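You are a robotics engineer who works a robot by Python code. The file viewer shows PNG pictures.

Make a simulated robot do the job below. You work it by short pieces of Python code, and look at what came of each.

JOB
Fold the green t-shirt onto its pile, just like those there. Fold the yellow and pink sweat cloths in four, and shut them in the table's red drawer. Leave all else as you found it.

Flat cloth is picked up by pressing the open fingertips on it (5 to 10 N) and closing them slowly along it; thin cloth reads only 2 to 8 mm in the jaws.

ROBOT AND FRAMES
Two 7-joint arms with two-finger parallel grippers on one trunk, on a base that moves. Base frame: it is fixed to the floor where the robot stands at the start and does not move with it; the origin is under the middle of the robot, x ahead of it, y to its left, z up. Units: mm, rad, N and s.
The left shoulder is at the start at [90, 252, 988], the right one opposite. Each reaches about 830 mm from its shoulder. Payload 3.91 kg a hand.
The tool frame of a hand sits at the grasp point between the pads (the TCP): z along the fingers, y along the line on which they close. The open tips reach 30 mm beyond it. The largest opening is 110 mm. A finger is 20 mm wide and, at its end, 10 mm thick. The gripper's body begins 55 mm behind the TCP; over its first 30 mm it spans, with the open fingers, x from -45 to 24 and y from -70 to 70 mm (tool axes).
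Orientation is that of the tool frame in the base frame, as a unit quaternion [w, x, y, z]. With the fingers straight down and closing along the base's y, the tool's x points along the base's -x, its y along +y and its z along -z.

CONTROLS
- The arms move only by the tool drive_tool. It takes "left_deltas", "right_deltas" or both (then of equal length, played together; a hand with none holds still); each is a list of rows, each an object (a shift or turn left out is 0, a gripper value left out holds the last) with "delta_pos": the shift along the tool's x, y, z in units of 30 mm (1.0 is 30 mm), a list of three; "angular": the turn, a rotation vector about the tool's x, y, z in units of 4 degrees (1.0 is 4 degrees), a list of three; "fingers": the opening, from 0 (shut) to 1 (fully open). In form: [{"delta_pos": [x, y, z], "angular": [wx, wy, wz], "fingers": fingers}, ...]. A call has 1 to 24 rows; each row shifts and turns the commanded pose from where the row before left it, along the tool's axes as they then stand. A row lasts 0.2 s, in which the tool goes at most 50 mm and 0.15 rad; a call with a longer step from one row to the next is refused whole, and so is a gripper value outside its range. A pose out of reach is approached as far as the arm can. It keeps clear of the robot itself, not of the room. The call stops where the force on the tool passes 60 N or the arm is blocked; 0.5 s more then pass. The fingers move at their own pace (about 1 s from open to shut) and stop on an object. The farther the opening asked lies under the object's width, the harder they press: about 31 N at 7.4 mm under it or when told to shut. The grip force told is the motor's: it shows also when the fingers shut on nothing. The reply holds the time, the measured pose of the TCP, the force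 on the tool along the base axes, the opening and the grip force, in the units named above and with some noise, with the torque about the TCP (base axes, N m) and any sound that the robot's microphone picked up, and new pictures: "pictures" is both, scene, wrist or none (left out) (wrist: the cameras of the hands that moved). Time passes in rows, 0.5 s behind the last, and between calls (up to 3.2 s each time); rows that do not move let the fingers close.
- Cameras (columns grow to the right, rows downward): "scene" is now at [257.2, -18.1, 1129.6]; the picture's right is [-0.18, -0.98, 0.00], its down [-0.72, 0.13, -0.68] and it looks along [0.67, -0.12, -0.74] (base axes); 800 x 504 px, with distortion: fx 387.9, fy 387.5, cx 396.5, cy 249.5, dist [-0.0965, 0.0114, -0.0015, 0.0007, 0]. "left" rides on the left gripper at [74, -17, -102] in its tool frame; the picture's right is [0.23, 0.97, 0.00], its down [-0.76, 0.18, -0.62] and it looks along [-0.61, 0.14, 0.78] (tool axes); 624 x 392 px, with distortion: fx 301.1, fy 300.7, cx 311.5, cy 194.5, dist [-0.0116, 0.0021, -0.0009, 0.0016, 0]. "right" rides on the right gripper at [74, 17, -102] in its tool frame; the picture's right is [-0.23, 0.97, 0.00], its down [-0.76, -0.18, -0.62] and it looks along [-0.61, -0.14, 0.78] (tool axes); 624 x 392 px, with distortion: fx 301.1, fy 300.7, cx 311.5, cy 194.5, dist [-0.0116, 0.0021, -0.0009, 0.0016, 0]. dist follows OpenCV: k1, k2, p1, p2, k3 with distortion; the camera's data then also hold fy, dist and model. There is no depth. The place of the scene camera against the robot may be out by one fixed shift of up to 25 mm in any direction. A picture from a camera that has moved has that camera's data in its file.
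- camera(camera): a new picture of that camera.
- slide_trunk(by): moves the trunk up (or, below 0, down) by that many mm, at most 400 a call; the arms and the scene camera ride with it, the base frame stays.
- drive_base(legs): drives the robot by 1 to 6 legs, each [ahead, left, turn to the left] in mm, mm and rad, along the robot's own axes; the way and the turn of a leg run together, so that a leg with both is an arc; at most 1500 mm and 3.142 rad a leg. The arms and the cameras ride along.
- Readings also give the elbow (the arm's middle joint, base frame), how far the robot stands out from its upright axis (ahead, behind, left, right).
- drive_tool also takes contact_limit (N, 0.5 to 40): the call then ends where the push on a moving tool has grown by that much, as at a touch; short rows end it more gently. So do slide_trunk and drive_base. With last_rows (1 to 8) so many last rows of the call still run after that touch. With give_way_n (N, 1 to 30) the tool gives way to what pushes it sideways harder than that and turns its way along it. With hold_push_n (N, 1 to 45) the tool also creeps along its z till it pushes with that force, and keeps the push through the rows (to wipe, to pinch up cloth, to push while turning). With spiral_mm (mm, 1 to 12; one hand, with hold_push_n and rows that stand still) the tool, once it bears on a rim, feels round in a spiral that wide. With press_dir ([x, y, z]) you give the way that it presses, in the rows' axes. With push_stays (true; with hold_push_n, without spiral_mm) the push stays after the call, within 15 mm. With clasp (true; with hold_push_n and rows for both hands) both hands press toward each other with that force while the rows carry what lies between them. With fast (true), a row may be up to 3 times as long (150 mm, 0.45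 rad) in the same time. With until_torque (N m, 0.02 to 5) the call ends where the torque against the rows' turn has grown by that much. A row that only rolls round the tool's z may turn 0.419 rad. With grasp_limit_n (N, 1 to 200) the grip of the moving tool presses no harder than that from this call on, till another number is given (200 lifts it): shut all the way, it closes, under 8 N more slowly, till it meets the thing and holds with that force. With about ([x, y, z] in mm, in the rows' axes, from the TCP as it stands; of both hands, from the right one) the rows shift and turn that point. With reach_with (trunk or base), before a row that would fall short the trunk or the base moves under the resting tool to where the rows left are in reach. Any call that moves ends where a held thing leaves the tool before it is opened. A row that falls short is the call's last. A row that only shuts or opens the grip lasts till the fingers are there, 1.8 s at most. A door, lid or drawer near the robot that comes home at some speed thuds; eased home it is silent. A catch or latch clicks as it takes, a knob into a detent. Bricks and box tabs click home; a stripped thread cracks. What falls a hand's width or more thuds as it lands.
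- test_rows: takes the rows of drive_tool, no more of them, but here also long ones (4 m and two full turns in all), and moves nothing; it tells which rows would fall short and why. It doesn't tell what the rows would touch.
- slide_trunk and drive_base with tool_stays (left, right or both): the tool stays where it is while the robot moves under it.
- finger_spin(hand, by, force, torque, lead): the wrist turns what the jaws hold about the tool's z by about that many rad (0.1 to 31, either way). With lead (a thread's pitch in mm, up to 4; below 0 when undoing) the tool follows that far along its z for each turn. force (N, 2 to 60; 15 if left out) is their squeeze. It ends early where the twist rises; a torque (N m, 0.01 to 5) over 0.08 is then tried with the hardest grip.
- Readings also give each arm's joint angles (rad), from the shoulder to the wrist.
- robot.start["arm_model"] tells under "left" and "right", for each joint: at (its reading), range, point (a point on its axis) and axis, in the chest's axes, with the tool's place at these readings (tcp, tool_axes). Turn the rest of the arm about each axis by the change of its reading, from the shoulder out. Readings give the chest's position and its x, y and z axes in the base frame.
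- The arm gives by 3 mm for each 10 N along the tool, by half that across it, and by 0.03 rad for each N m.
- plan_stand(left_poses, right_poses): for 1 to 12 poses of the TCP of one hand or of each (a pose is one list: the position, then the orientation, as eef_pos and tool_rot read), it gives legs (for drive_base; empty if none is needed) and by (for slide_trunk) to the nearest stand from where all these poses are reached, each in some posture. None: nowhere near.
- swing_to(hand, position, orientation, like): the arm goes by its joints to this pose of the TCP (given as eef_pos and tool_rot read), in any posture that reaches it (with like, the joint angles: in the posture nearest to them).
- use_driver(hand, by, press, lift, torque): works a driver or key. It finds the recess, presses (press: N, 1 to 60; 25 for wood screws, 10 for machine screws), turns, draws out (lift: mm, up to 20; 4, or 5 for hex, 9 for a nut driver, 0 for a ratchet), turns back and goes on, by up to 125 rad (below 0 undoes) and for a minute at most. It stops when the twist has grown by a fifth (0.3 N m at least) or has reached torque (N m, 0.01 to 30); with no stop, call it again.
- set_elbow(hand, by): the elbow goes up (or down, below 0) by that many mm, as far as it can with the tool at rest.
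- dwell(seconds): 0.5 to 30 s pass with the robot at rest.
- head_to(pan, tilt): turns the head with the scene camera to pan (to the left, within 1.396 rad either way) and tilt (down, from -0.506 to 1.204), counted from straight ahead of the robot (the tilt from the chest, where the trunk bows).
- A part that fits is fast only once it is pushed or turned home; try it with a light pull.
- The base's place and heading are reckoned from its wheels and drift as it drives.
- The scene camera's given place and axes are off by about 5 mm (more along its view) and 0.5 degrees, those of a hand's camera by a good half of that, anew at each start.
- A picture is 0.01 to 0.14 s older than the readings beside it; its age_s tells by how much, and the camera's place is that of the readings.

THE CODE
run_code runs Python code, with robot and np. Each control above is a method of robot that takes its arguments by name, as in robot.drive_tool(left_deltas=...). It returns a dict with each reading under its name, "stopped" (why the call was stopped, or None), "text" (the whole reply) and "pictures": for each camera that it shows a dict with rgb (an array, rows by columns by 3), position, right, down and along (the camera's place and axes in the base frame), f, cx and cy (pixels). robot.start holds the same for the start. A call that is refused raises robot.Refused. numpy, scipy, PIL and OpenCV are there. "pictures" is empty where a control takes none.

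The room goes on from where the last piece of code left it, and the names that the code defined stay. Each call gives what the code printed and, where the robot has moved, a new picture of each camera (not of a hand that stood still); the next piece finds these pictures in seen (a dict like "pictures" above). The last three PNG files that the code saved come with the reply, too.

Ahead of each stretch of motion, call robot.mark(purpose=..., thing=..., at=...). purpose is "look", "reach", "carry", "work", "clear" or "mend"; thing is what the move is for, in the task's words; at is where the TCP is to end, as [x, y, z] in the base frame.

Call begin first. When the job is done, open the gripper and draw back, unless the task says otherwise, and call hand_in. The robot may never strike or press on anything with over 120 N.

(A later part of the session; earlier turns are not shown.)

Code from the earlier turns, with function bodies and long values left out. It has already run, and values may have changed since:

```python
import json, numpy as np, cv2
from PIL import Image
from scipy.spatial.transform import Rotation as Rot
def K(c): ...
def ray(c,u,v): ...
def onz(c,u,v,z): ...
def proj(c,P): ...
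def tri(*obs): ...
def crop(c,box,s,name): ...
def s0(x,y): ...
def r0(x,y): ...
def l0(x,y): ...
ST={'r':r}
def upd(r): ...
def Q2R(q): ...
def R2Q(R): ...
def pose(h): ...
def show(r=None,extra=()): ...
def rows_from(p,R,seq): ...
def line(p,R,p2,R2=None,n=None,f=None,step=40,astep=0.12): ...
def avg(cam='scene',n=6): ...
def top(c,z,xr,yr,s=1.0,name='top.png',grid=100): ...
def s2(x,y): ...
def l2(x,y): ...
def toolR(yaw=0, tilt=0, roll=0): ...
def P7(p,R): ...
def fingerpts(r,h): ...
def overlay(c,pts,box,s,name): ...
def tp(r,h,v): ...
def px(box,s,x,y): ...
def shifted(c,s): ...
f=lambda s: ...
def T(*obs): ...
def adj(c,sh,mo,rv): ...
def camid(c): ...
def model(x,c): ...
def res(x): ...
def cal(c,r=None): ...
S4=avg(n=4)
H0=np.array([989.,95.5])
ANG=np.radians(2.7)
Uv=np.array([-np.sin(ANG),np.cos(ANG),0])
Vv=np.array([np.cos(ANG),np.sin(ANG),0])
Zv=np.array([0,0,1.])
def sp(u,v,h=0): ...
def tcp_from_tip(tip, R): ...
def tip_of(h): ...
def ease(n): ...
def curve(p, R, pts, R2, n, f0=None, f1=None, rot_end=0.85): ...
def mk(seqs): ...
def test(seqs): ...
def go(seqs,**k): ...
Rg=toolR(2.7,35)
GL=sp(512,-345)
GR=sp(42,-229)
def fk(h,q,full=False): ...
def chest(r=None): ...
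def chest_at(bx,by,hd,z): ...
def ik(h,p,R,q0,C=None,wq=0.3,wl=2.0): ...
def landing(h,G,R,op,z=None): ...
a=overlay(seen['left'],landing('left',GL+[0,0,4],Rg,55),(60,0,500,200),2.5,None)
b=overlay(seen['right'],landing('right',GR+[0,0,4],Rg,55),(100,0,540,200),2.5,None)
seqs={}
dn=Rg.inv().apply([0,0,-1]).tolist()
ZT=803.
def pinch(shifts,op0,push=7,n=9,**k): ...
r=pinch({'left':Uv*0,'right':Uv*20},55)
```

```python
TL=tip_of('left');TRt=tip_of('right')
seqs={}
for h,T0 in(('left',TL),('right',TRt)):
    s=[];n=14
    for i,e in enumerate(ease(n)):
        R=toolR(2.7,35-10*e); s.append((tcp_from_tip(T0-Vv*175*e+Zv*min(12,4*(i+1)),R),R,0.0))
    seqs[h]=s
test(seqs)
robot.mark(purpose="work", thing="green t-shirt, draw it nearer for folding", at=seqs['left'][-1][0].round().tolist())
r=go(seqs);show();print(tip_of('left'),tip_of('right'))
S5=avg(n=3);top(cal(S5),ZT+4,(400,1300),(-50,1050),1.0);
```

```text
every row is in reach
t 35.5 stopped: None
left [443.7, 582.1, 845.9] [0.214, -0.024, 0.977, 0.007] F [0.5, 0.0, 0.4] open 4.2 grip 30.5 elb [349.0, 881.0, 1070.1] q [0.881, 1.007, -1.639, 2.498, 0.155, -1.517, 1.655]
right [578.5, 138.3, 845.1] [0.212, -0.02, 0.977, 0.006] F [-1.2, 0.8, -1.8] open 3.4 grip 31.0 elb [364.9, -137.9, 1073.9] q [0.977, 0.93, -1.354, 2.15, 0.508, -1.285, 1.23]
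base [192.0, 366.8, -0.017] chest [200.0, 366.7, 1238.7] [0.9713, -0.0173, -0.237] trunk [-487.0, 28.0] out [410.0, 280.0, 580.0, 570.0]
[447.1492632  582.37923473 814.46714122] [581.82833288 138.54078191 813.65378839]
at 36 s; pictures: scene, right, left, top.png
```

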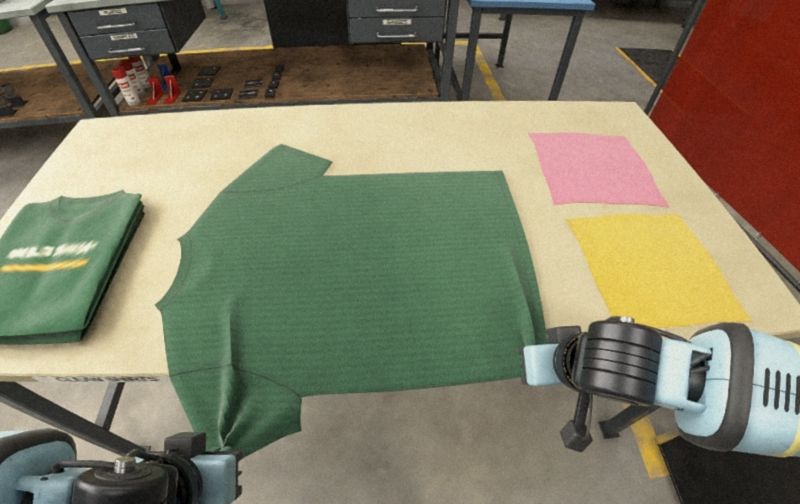

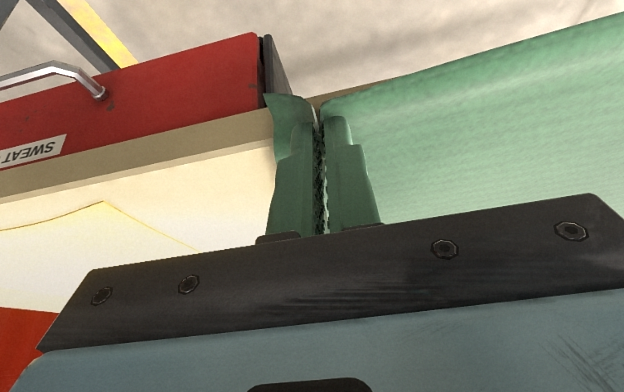

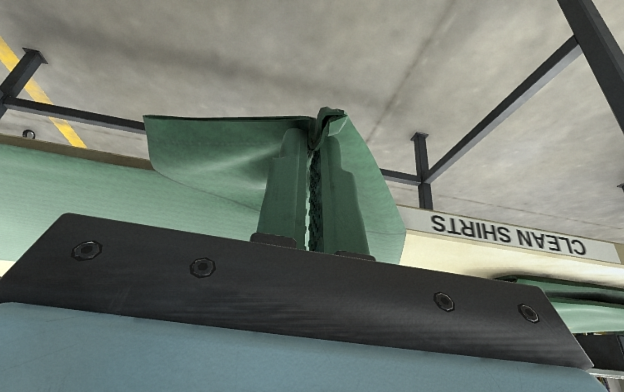

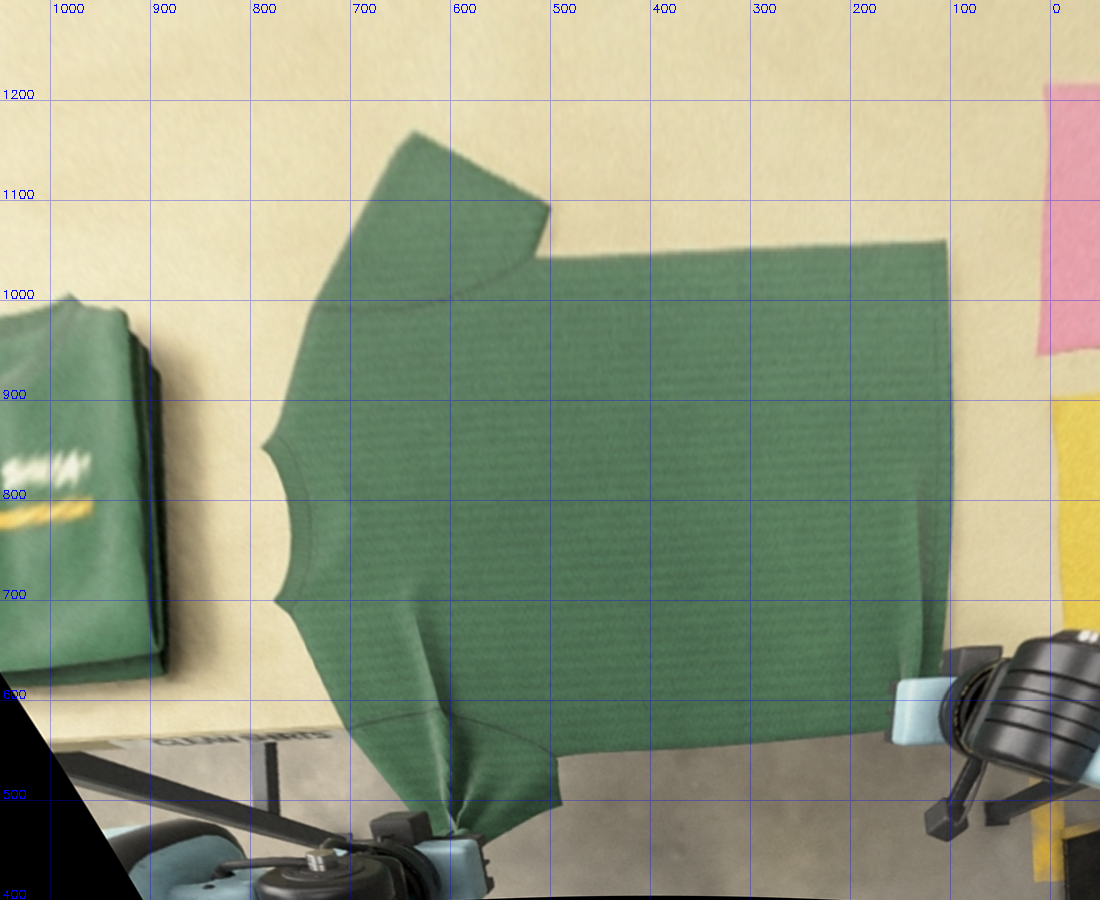

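```python
def frame(hx,hy,deg):
    global H0,ANG,Uv,Vv
    H0=np.array([hx,hy],float);ANG=np.radians(deg);Uv=np.array([-np.sin(ANG),np.cos(ANG),0]);Vv=np.array([np.cos(ANG),np.sin(ANG),0])
frame(814,93,2.9)
def hp(h):
    p,R=pose(h); return p+R.apply([0,0,30])
def uvh(P):
    d=np.array(P)-np.array([H0[0],H0[1],ZT]); return np.array([d@Uv,d@Vv,d[2]])
def at_hp(P,R): return np.array(P)-R.apply([0,0,30])
A={h:uvh(hp(h)) for h in('left','right')};print(A)
END={'left':np.array([A['left'][0]+8,43,26]),'right':np.array([A['right'][0]-2,-68,24])}
HT={'left':135,'right':52}
def arcpt(h,s):
    a,b=A[h],END[h];k=(1-np.cos(np.pi*s))/2
    return sp(*(a+(b-a)*k+np.array([0,0,HT[h]*np.sin(np.pi*s)])))
def arcseq(h,s0,s1,n,t0,t1,yaw=2.9):
    out=[]
    for e in ease(n):
        s=s0+(s1-s0)*e;R=toolR(yaw,t0+(t1-t0)*e);out.append((at_hp(arcpt(h,s),R),R,0.0))
    return out
seqs={h:arcseq(h,0,0.56,12,25,-8) for h in A}
test(seqs)
robot.mark(purpose="work", thing="green t-shirt, fold the near side in", at=at_hp(arcpt('left',1),toolR(2.9,-32)).round().tolist())
r=go(seqs);show()
r=upd(robot.drive_base(legs=[[230,0,0]],tool_stays='both'));show()
seqs={h:arcseq(h,0.56,1,10,-8,-32) for h in A}
test(seqs);print({h:(uvh(hp(h)).round(),uvh(arcpt(h,.56)).round()) for h in A})
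```

```text
{'left': array([ 507.29154173, -332.53778813,   15.64808932]), 'right': array([  57.13358949, -220.47041724,   14.79904561])}
left hand would fall short: row 1, 2, 3, 4 (row 1: joint 4 at its end (1 is at the shoulder); short by 5.0 mm and 0.0 rad; another posture of the arm reaches the last pose; with reach_with the robot looks for a place from which the rows are in reach)
t 36.3 stopped: None
left [445.4, 582.1, 851.1] [0.205, -0.024, 0.978, 0.007] F [0.3, -0.4, -0.2] open 4.2 grip 31.0 elb [351.2, 882.0, 1073.0] q [0.897, 1.009, -1.623, 2.508, 0.202, -1.525, 1.646]
right [579.6, 138.4, 849.5] [0.203, -0.026, 0.979, 0.003] F [-0.7, 0.6, -1.7] open 3.4 grip 31.1 elb [368.0, -136.9, 1076.0] q [0.993, 0.927, -1.351, 2.15, 0.543, -1.304, 1.208]
base [192.1, 366.8, -0.017] chest [200.4, 366.8, 1238.8] [0.9713, -0.0174, -0.2371] trunk [-487.0, 28.0] out [410.0, 280.0, 580.0, 570.0]
t 37.0 stopped: None
left [447.4, 582.1, 849.9] [0.205, -0.024, 0.978, 0.008] F [0.4, -0.2, -0.1] open 4.2 grip 30.9 elb [353.2, 881.8, 1071.9] q [0.894, 1.009, -1.625, 2.506, 0.195, -1.525, 1.646]
right [580.3, 138.7, 849.2] [0.203, -0.026, 0.979, 0.003] F [-1.1, 0.4, -1.6] open 3.4 grip 31.0 elb [368.8, -137.0, 1076.0] q [0.99, 0.929, -1.351, 2.157, 0.538, -1.306, 1.213]
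base [195.8, 365.5, -0.021] chest [203.4, 366.6, 1238.7] [0.9711, -0.0174, -0.2381] trunk [-487.0, 27.0] out [400.0, 280.0, 580.0, 570.0]
left hand would fall short: row 6, 7, 8, 9, 10 (row 6: the arm is stretched; short by 31.0 mm and 0.052 rad; no clear posture reaches the last pose from here; it does with the base 100.0 mm ahead and 0.0 to the left and the trunk moved by -150.0; with reach_with the robot looks for a place from which the rows are in reach)
right hand would fall short: row 7, 8, 9, 10 (row 7: the arm is stretched; short by 4.0 mm and 0.017 rad; the last pose is in reach with the trunk moved by -150.0 mm; with reach_with the robot looks for a place from which the rows are in reach)
{'left': (array([ 507., -329.,   19.]), array([ 512., -110.,  154.])), 'right': (array([  57., -219.,   19.]), array([  56., -130.,   71.]))}
at 37 s; pictures: scene, right, left
```

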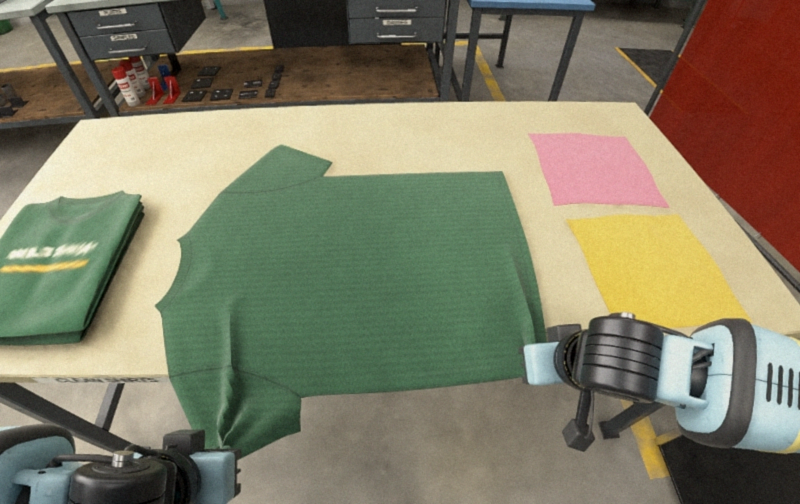

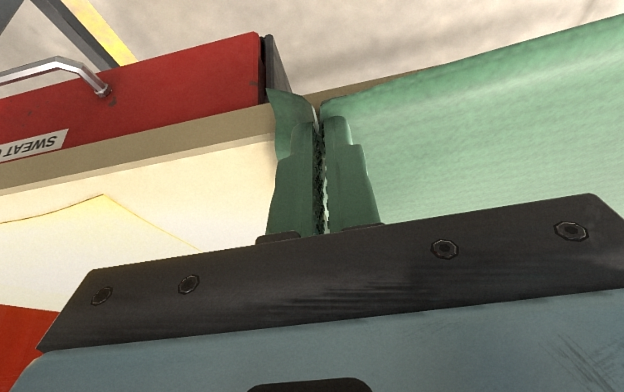

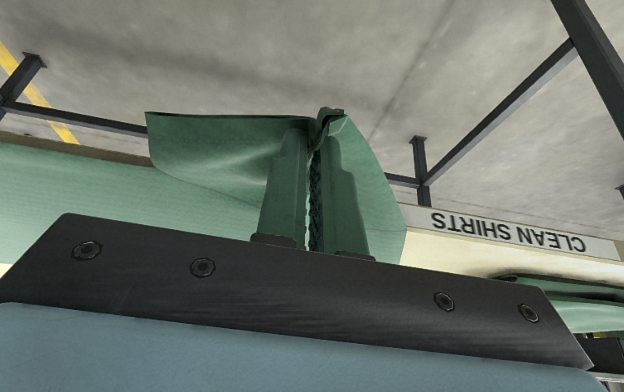

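```python
def ok(seqs):
    t=robot.test_rows(**mk(seqs))['text']
    if 'every row is in reach' not in t: print('NOT OK:',t); return False
    return True
def go(seqs,force=False,**k):
    if not force and not ok(seqs): raise RuntimeError('rows fall short')
    r=upd(robot.drive_tool(**mk(seqs),**k))
    if r['stopped']: print('STOPPED',r['stopped'])
    return r
def sim(h,seq,C=None,q=None,v=True):
    q=np.array(ST['r'][h+'_joint angles']) if q is None else q;out=[]
    for p,R,_ in seq:
        q,ep,er,mg,el=ik(h,p,R,q,C,wq=2.0,wl=1.0);out.append((round(ep),round(mg,2),round(q[3],2)))
    if v: print(h,out,q.round(2),el.round())
    return q
A={h:uvh(hp(h)) for h in('left','right')}
def arcpt(h,s):
    a,b=A[h],END[h];k=0.6*(1-np.cos(np.pi*s))/2+0.4*s
    return sp(*(a+(b-a)*k+np.array([0,0,HT[h]*np.sin(np.pi*s)])))
def arcseq(h,s0,s1,n,t0,t1,yaw=2.9,pw=1.0):
    out=[]
    for e in ease(n):
        s=s0+(s1-s0)*e;R=toolR(yaw,t0+(t1-t0)*e**pw);out.append((at_hp(arcpt(h,s),R),R,0.0))
    return out
seqs={h:arcseq(h,0,0.6,12,23.7,-14,pw=0.7) for h in A}
print(ok(seqs))
C2=chest_at(196+220,362,-0.02,1238)
for h in A:
    q=sim(h,seqs[h]); sim(h,seqs[h][-1:]+arcseq(h,0.6,1,9,-14,-32),C2,q)
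```

```text
True
left [(0, 0.0, np.float64(2.51)), (1, 0.0, np.float64(2.51)), (0, 0.02, np.float64(2.5)), (0, 0.07, np.float64(2.45)), (0, 0.15, np.float64(2.36)), (0, 0.27, np.float64(2.25)), (0, 0.37, np.float64(2.11)), (0, 0.35, np.float64(1.95)), (0, 0.33, np.float64(1.79)), (0, 0.32, np.float64(1.64)), (0, 0.32, np.float64(1.51)), (0, 0.32, np.float64(1.42))] [ 1.64  0.67 -1.5   1.42  1.62 -1.69  0.83] [ 507.  795. 1188.]
left [(0, 0.18, np.float64(2.34)), (0, 0.24, np.float64(2.27)), (0, 0.34, np.float64(2.18)), (0, 0.43, np.float64(2.05)), (0, 0.43, np.float64(1.91)), (0, 0.42, np.float64(1.77)), (0, 0.42, np.float64(1.62)), (0, 0.42, np.float64(1.49)), (0, 0.42, np.float64(1.38)), (0, 0.41, np.float64(1.31))] [ 1.49  0.64 -1.71  1.31  1.78 -1.59  0.72] [ 719.  783. 1138.]
right [(0, 0.38, np.float64(2.13)), (0, 0.42, np.float64(2.1)), (0, 0.46, np.float64(2.05)), (0, 0.52, np.float64(2.0)), (0, 0.51, np.float64(1.92)), (0, 0.47, np.float64(1.84)), (0, 0.44, np.float64(1.75)), (0, 0.41, np.float64(1.65)), (0, 0.39, np.float64(1.55)), (0, 0.38, np.float64(1.45)), (0, 0.38, np.float64(1.37)), (0, 0.38, np.float64(1.31))] [ 1.46  0.55 -1.44  1.31  1.45 -1.63  0.69] [ 498.  -39. 1135.]
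right [(0, 0.29, np.float64(2.22)), (0, 0.33, np.float64(2.19)), (0, 0.38, np.float64(2.13)), (0, 0.44, np.float64(2.06)), (0, 0.44, np.float64(1.98)), (0, 0.43, np.float64(1.9)), (0, 0.43, np.float64(1.82)), (0, 0.42, np.float64(1.75)), (0, 0.42, np.float64(1.69)), (0, 0.42, np.float64(1.65))] [ 1.41  0.68 -1.67  1.65  1.66 -1.58  0.91] [ 687.  -82. 1121.]
at 37 s; pictures: scene
```

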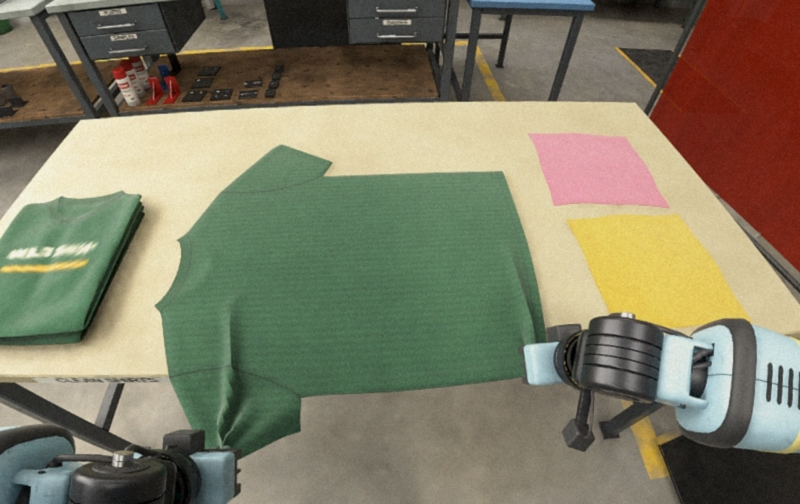

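```python
robot.mark(purpose="work", thing="green t-shirt, fold the near side in", at=at_hp(arcpt('left',1),toolR(2.9,-32)).round().tolist())
r=go(seqs);show()
Sa=robot.camera(camera='scene')['pictures']['scene'];Image.fromarray(Sa['rgb']).save('a.png')
assert np.linalg.norm(hp('left')-arcpt('left',0.6))<8
r=upd(robot.drive_base(legs=[[220,0,0]],tool_stays='both'));show()
seqs={h:arcseq(h,0.6,1,9,-14,-32) for h in A}
print(ok(seqs));print({h:(uvh(hp(h)).round(),uvh(arcpt(h,.6)).round()) for h in A})
```

```text
t 40.1 stopped: None
left [700.2, 600.8, 984.8] [-0.121, -0.024, 0.992, -0.003] F [0.0, -0.3, 0.0] open 4.0 grip 31.3 elb [501.1, 790.0, 1151.1] q [1.484, 0.642, -1.241, 1.428, 1.471, -1.824, 0.827]
right [694.3, 142.8, 903.9] [-0.121, -0.024, 0.992, -0.001] F [0.9, -0.2, 0.8] open 3.4 grip 31.1 elb [488.8, -34.0, 1106.0] q [1.346, 0.529, -1.236, 1.318, 1.316, -1.74, 0.67]
base [195.5, 365.5, -0.021] chest [202.7, 366.8, 1238.2] [0.9707, -0.0173, -0.2396] trunk [-487.0, 27.0] out [610.0, 280.0, 510.0, 470.0]
t 45.6 stopped: None
left [701.0, 601.4, 984.1] [-0.12, -0.024, 0.992, -0.003] F [0.3, 0.0, 0.1] open 4.0 grip 30.9 elb [622.9, 885.1, 1148.0] q [1.297, 1.047, -1.23, 2.335, 1.548, -1.723, 1.33]
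right [693.5, 142.9, 903.5] [-0.121, -0.023, 0.992, -0.002] F [0.6, 0.1, 0.9] open 3.4 grip 31.3 elb [612.1, -136.0, 1092.0] q [1.107, 0.904, -1.278, 2.225, 1.297, -1.693, 1.201]
base [417.4, 362.6, -0.023] chest [422.1, 363.4, 1238.5] [0.9712, -0.0189, -0.2377] trunk [-487.0, 28.0] out [380.0, 280.0, 600.0, 570.0]
True
{'left': (array([513., -94., 152.]), array([512., -94., 152.])), 'right': (array([  56., -125.,   71.]), array([  56., -124.,   71.]))}
at 46 s; pictures: scene, right, left, a.png
```

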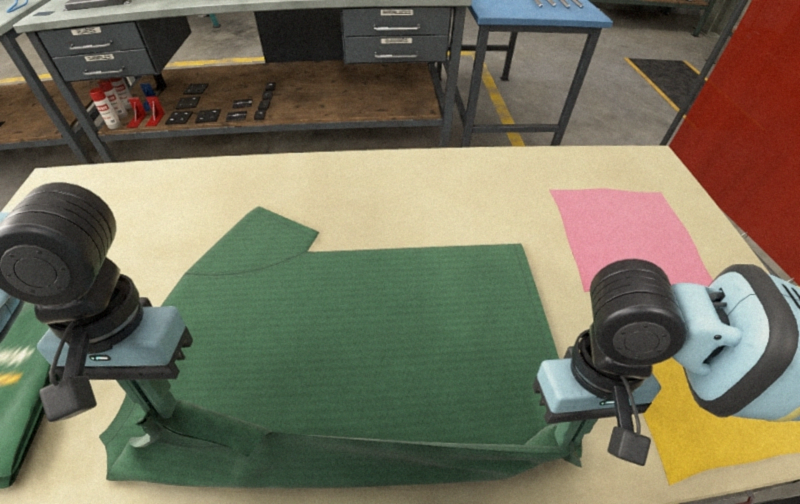

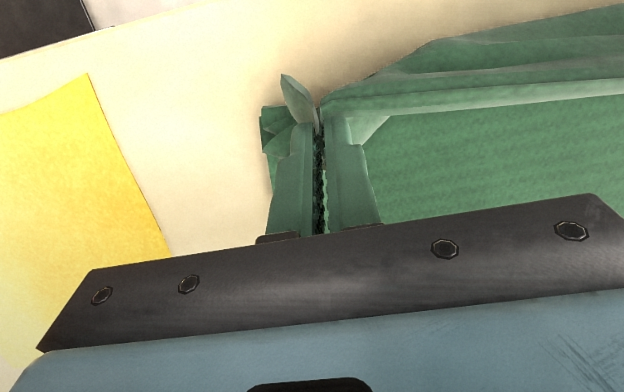

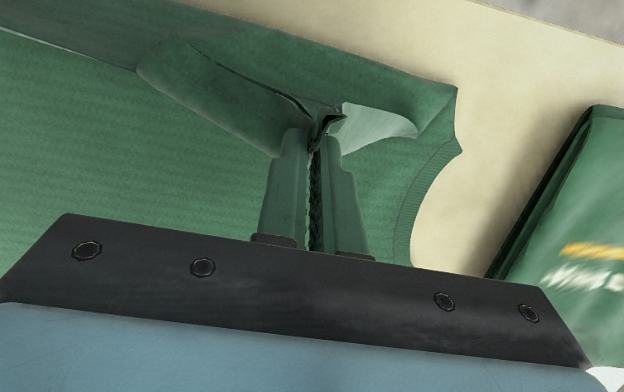

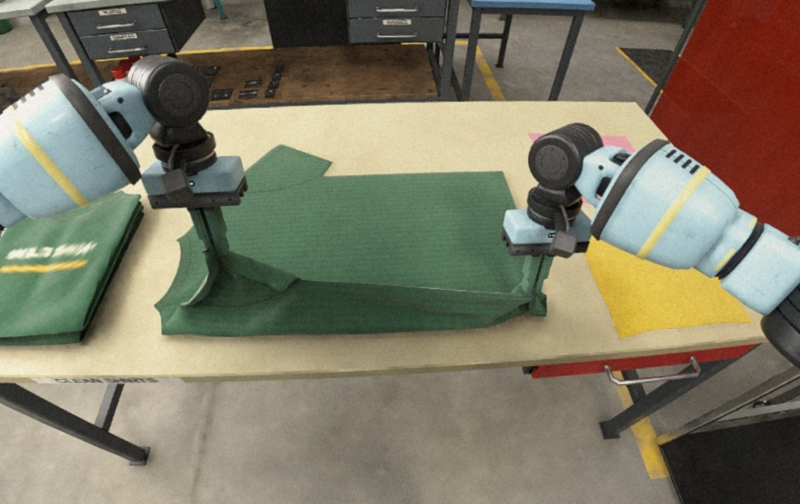

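```python
r=go(seqs);show()
def view(z=6,xr=(520,1220),yr=(0,900),s=1.4,marks=None,n=3,name='top.png'):
    c=cal(avg(n=n)); top(c,ZT+z,xr,yr,s,name)
    if marks is not None:
        im=np.array(Image.open(name))
        pts=[(int((yr[1]-P[1])*s),int((xr[1]-P[0])*s)) for P in marks]
        for i in range(0,len(pts),2): cv2.line(im,pts[i],pts[i+1],(255,0,0),1)
        Image.fromarray(im).save(name)
    return c
c=view(marks=[sp(-20,-136),sp(720,-136),sp(-20,136),sp(720,136)])
```

```text
t 47.9 stopped: None
left [846.7, 611.0, 854.9] [-0.275, -0.026, 0.961, -0.008] F [-0.1, -0.6, 0.4] open 4.2 grip 31.4 elb [697.2, 782.0, 1089.1] q [1.255, 0.628, -1.318, 1.302, 1.532, -1.789, 0.735]
right [759.1, 145.5, 852.7] [-0.275, -0.024, 0.961, -0.008] F [1.6, -0.5, 2.1] open 3.4 grip 30.9 elb [656.9, -75.9, 1065.8] q [1.141, 0.665, -1.304, 1.651, 1.475, -1.806, 0.904]
base [417.5, 362.6, -0.023] chest [422.4, 363.4, 1238.5] [0.9711, -0.0189, -0.2378] trunk [-487.0, 28.0] out [590.0, 280.0, 500.0, 510.0]
at 48 s; pictures: scene, right, left, top.png
```

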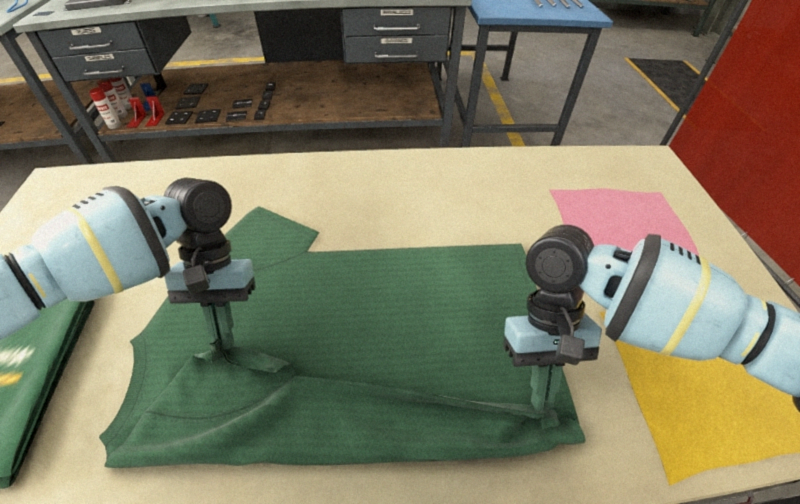

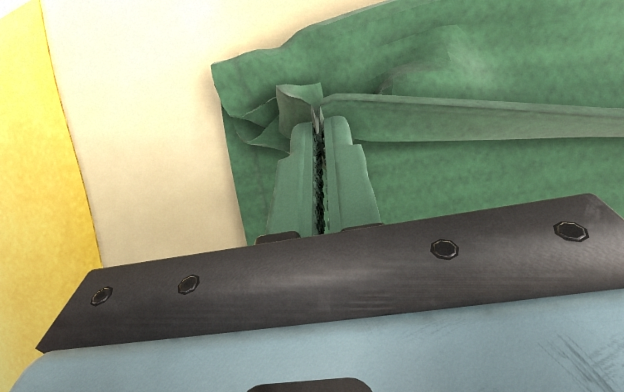

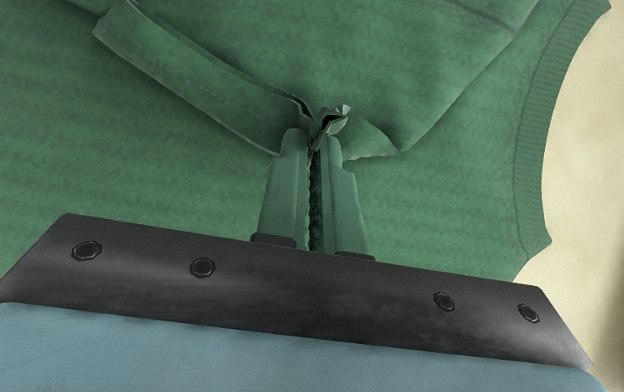

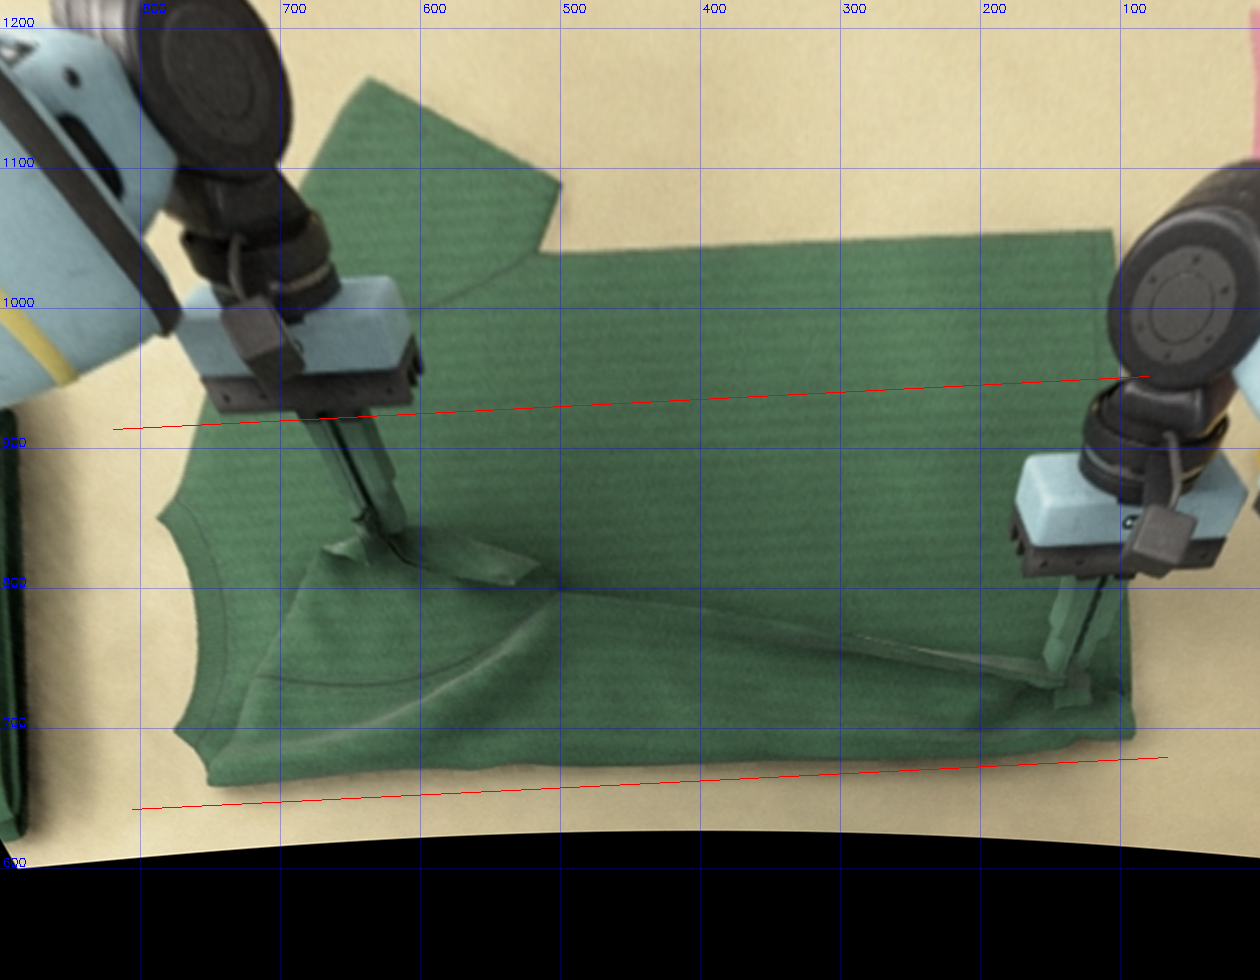

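```python
robot.mark(purpose="clear", thing="green t-shirt, let go of the near flap", at=sp(515,70,130).round().tolist())
Rr=toolR(2.9,-34)
def poly(h,pts):
    # pts: (held point, R, fingers, rows)
    P=hp(h);R=pose(h)[1];f=ST['r'][h+'_opening']/110;out=[]
    for P2,R2,f2,n in pts:
        w=(R.inv()*R2).as_rotvec()
        for i in range(1,n+1):
            k=i/n;Rk=R*Rot.from_rotvec(w*k);out.append((at_hp(P+(np.array(P2)-P)*k,Rk),Rk,0.0 if f2==0 else f+(f2-f)*k))
        P=np.array(P2);R=R2;f=f2
    return out
seqs={'left':poly('left',[(sp(515,30,48),Rr,0,3),(sp(515,38,48),Rr,0.45,4),(sp(515,75,105),toolR(2.9,-22),0.5,4)]),
      'right':poly('right',[(sp(52,-78,40),Rr,0,3),(sp(38,-70,40),Rr,0.45,4),(sp(38,-20,95),toolR(2.9,-22),0.5,4)])}
r=go(seqs);show()
c=view(marks=[sp(-20,-136),sp(720,-136),sp(-20,136),sp(720,136)])
```

```text
t 51.0 stopped: None
left [875.2, 611.0, 935.1] [-0.193, -0.023, 0.981, -0.001] F [0.3, -0.1, -0.3] open 54.0 grip 0.0 elb [703.1, 800.9, 1127.0] q [1.379, 0.696, -1.274, 1.471, 1.524, -1.822, 0.827]
right [803.4, 130.8, 925.4] [-0.193, -0.024, 0.981, -0.005] F [1.0, -1.0, 1.4] open 53.8 grip 0.0 elb [669.8, -96.1, 1114.0] q [1.312, 0.737, -1.293, 1.74, 1.51, -1.806, 0.92]
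base [417.5, 362.6, -0.023] chest [422.3, 363.4, 1238.6] [0.9712, -0.0189, -0.2377] trunk [-487.0, 28.0] out [590.0, 280.0, 520.0, 530.0]
at 51 s; pictures: scene, right, left, top.png
```

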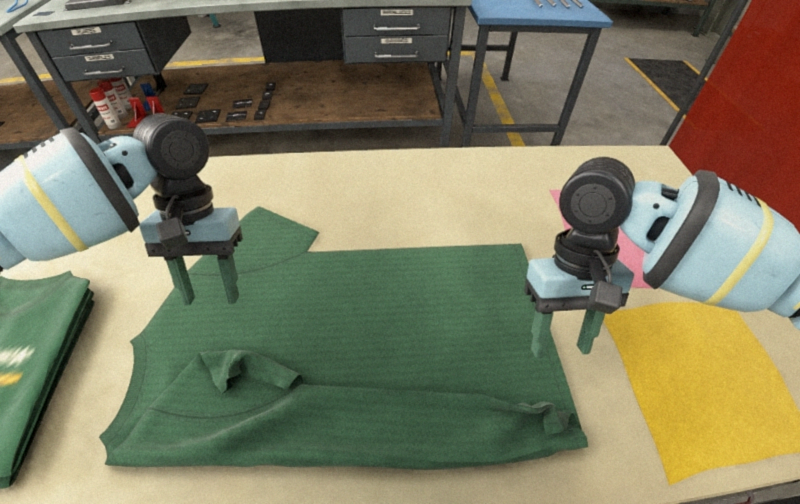

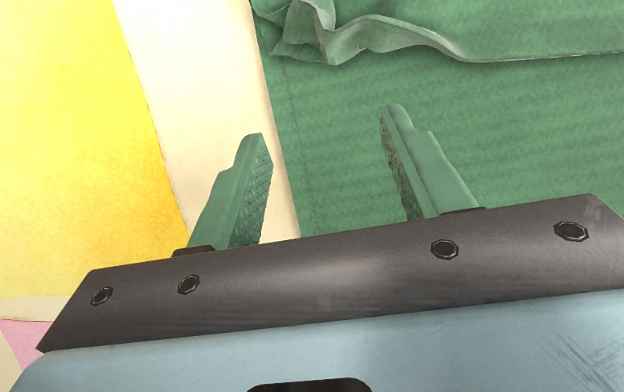

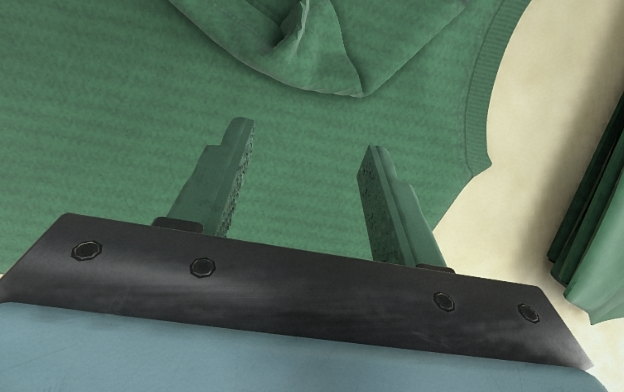

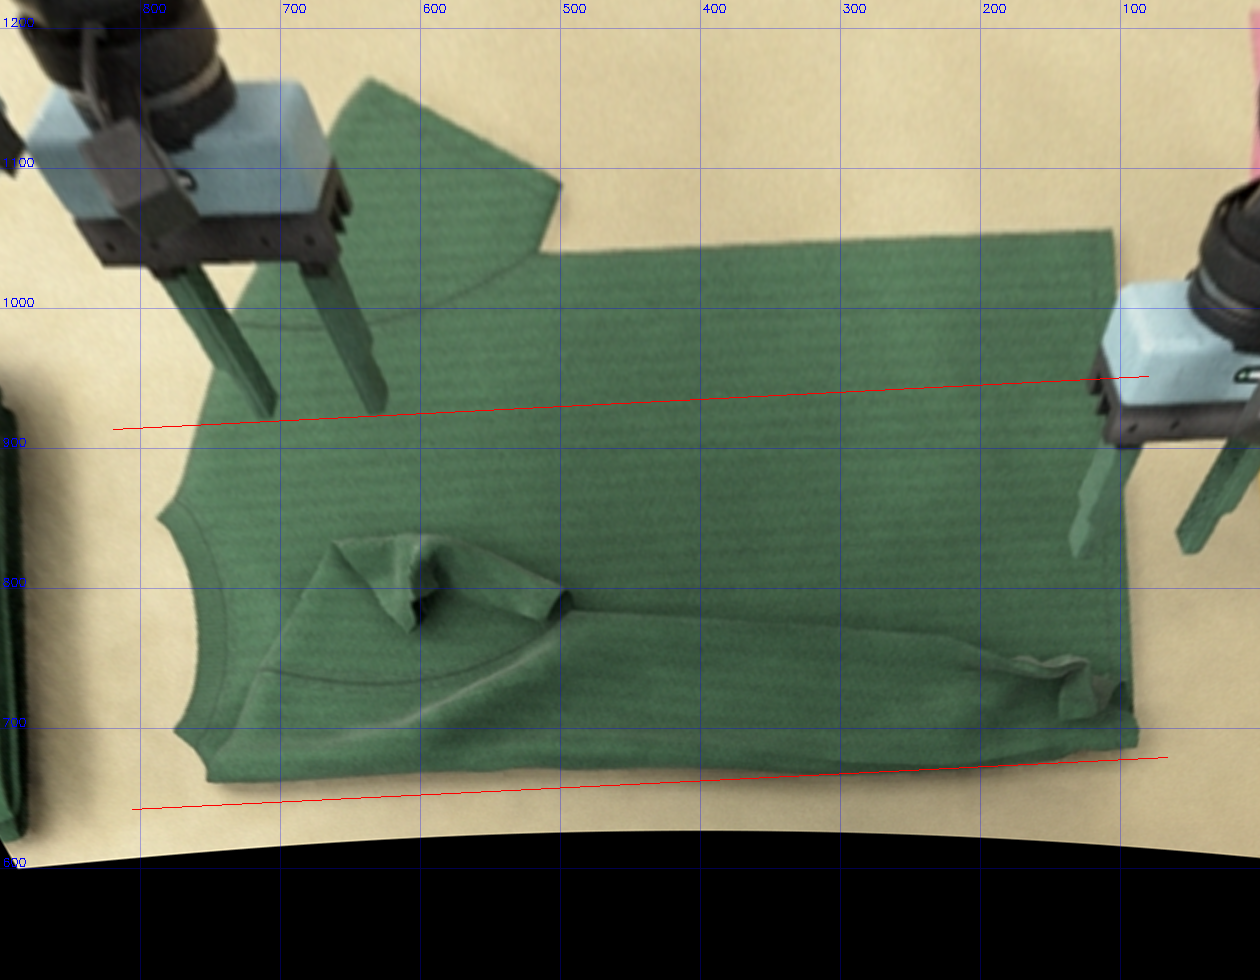

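```python
S6=avg(n=6);L6=avg('left',3);R6=avg('right',3)
crop(S6,(90,320,340,480),5,'a.png');crop(S6,(450,360,620,480),7,'b.png');crop(R6,(230,0,480,110),5,'c.png')
```

```text
at 51 s; pictures: a.png, b.png, c.png
```

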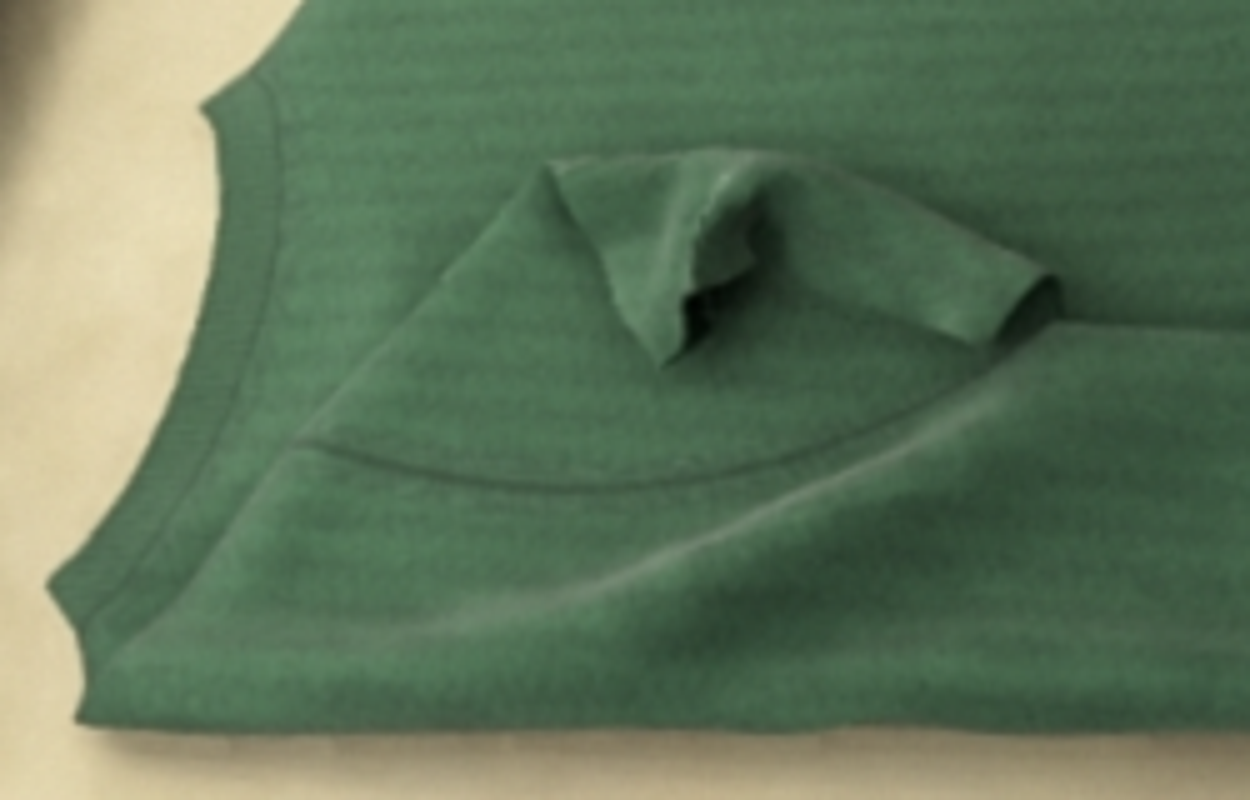

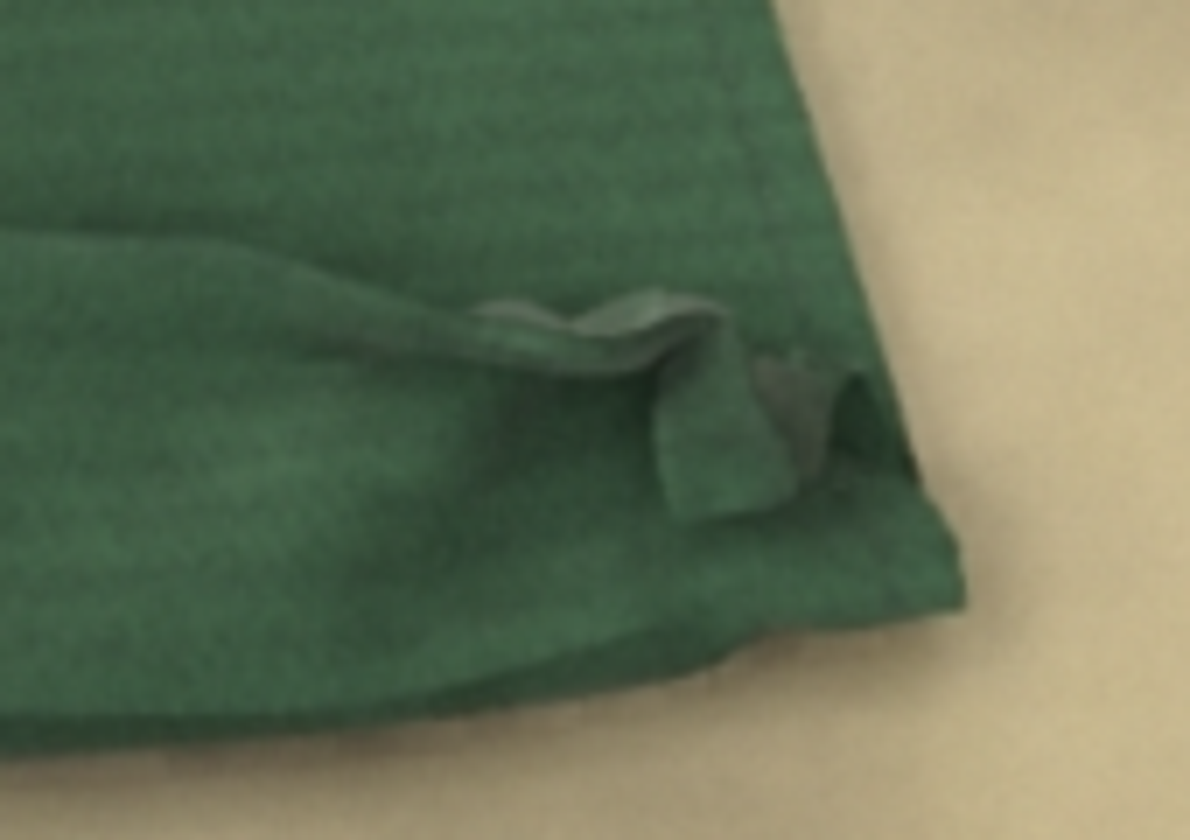

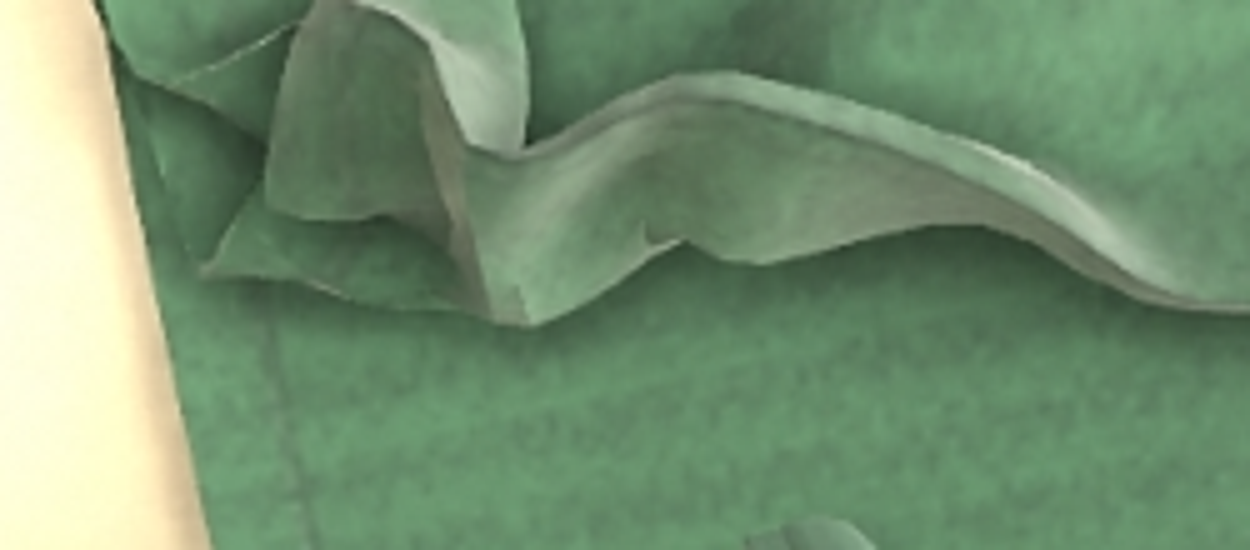

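```python
Rs=toolR(2.9,0)
robot.mark(purpose="mend", thing="green t-shirt, brush the curled sleeve end and hem corner flat", at=sp(516,130,40).round().tolist())
seqs={'left':poly('left',[(sp(512,-35,55),toolR(2.9,-4),0.2,4),(sp(512,-48,12),Rs,0.15,3),(sp(513,-25,9),Rs,0.15,2),(sp(517,125,8),Rs,0.15,10),(sp(520,170,60),Rs,0.2,3)]),
      'right':poly('right',[(sp(55,-115,55),toolR(2.9,-4),0.2,4),(sp(56,-128,16),Rs,0.15,3),(sp(50,-105,9),Rs,0.15,2),(sp(12,5,8),Rs,0.15,10),(sp(10,60,70),Rs,0.2,3)])}
r=go(seqs);show()
c=view(marks=[sp(-20,-136),sp(720,-136),sp(-20,136),sp(720,136)])
```

```text
t 55.9 stopped: None
left [957.1, 620.7, 893.0] [-0.001, -0.025, 1.0, -0.001] F [-0.1, -0.2, 0.2] open 22.2 grip 0.1 elb [705.0, 793.9, 1119.1] q [1.361, 0.672, -1.3, 1.377, 1.236, -1.484, 0.742]
right [873.5, 106.1, 903.4] [0.0, -0.025, 1.0, 0.002] F [-0.3, -0.1, -0.1] open 22.0 grip 0.1 elb [655.9, -113.0, 1117.0] q [1.299, 0.803, -1.295, 1.744, 1.211, -1.525, 0.829]
base [417.5, 362.6, -0.023] chest [422.6, 363.3, 1238.2] [0.9709, -0.0189, -0.2389] trunk [-487.0, 28.0] out [590.0, 280.0, 510.0, 540.0]
at 56 s; pictures: scene, right, left, top.png
```

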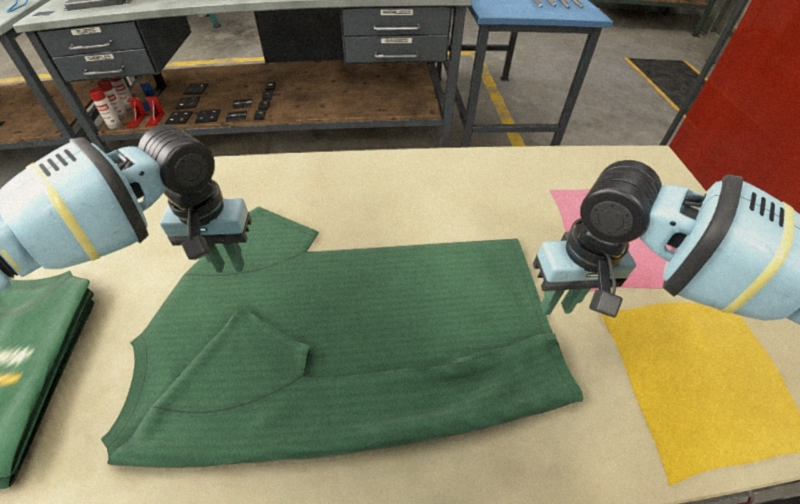

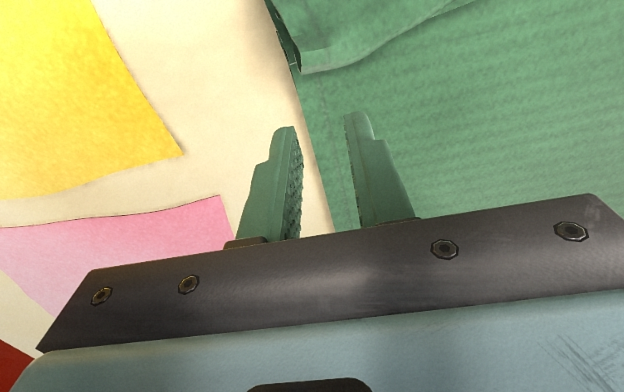

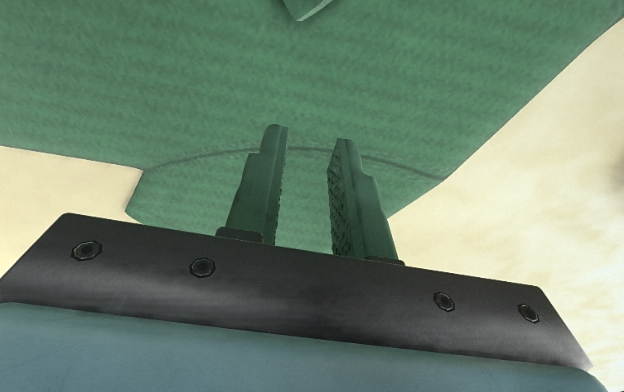

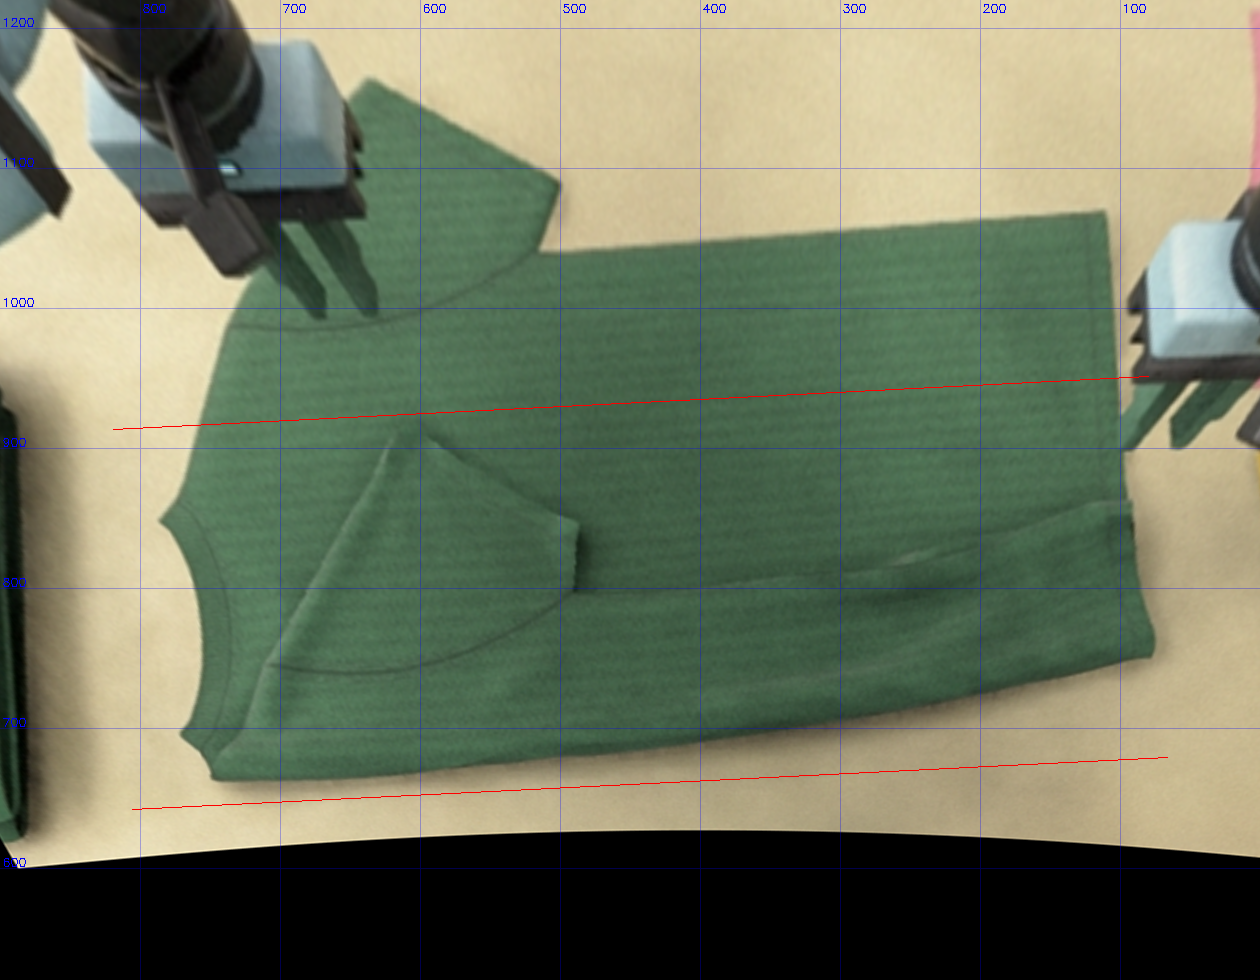

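```python
S7=avg(n=8);R7=avg('right',6)
crop(S7,(400,290,620,450),5.5,'a.png');crop(R7,(240,0,480,110),5,'b.png')
im=top(cal(S7),ZT+6,(640,1100),(40,560),2.2,None,grid=0).astype(float)
g=im[...,1];g=np.clip((g-60)*3.2,0,255).astype(np.uint8);Image.fromarray(g).save('c.png')
```

```text
at 56 s; pictures: a.png, b.png, c.png
```

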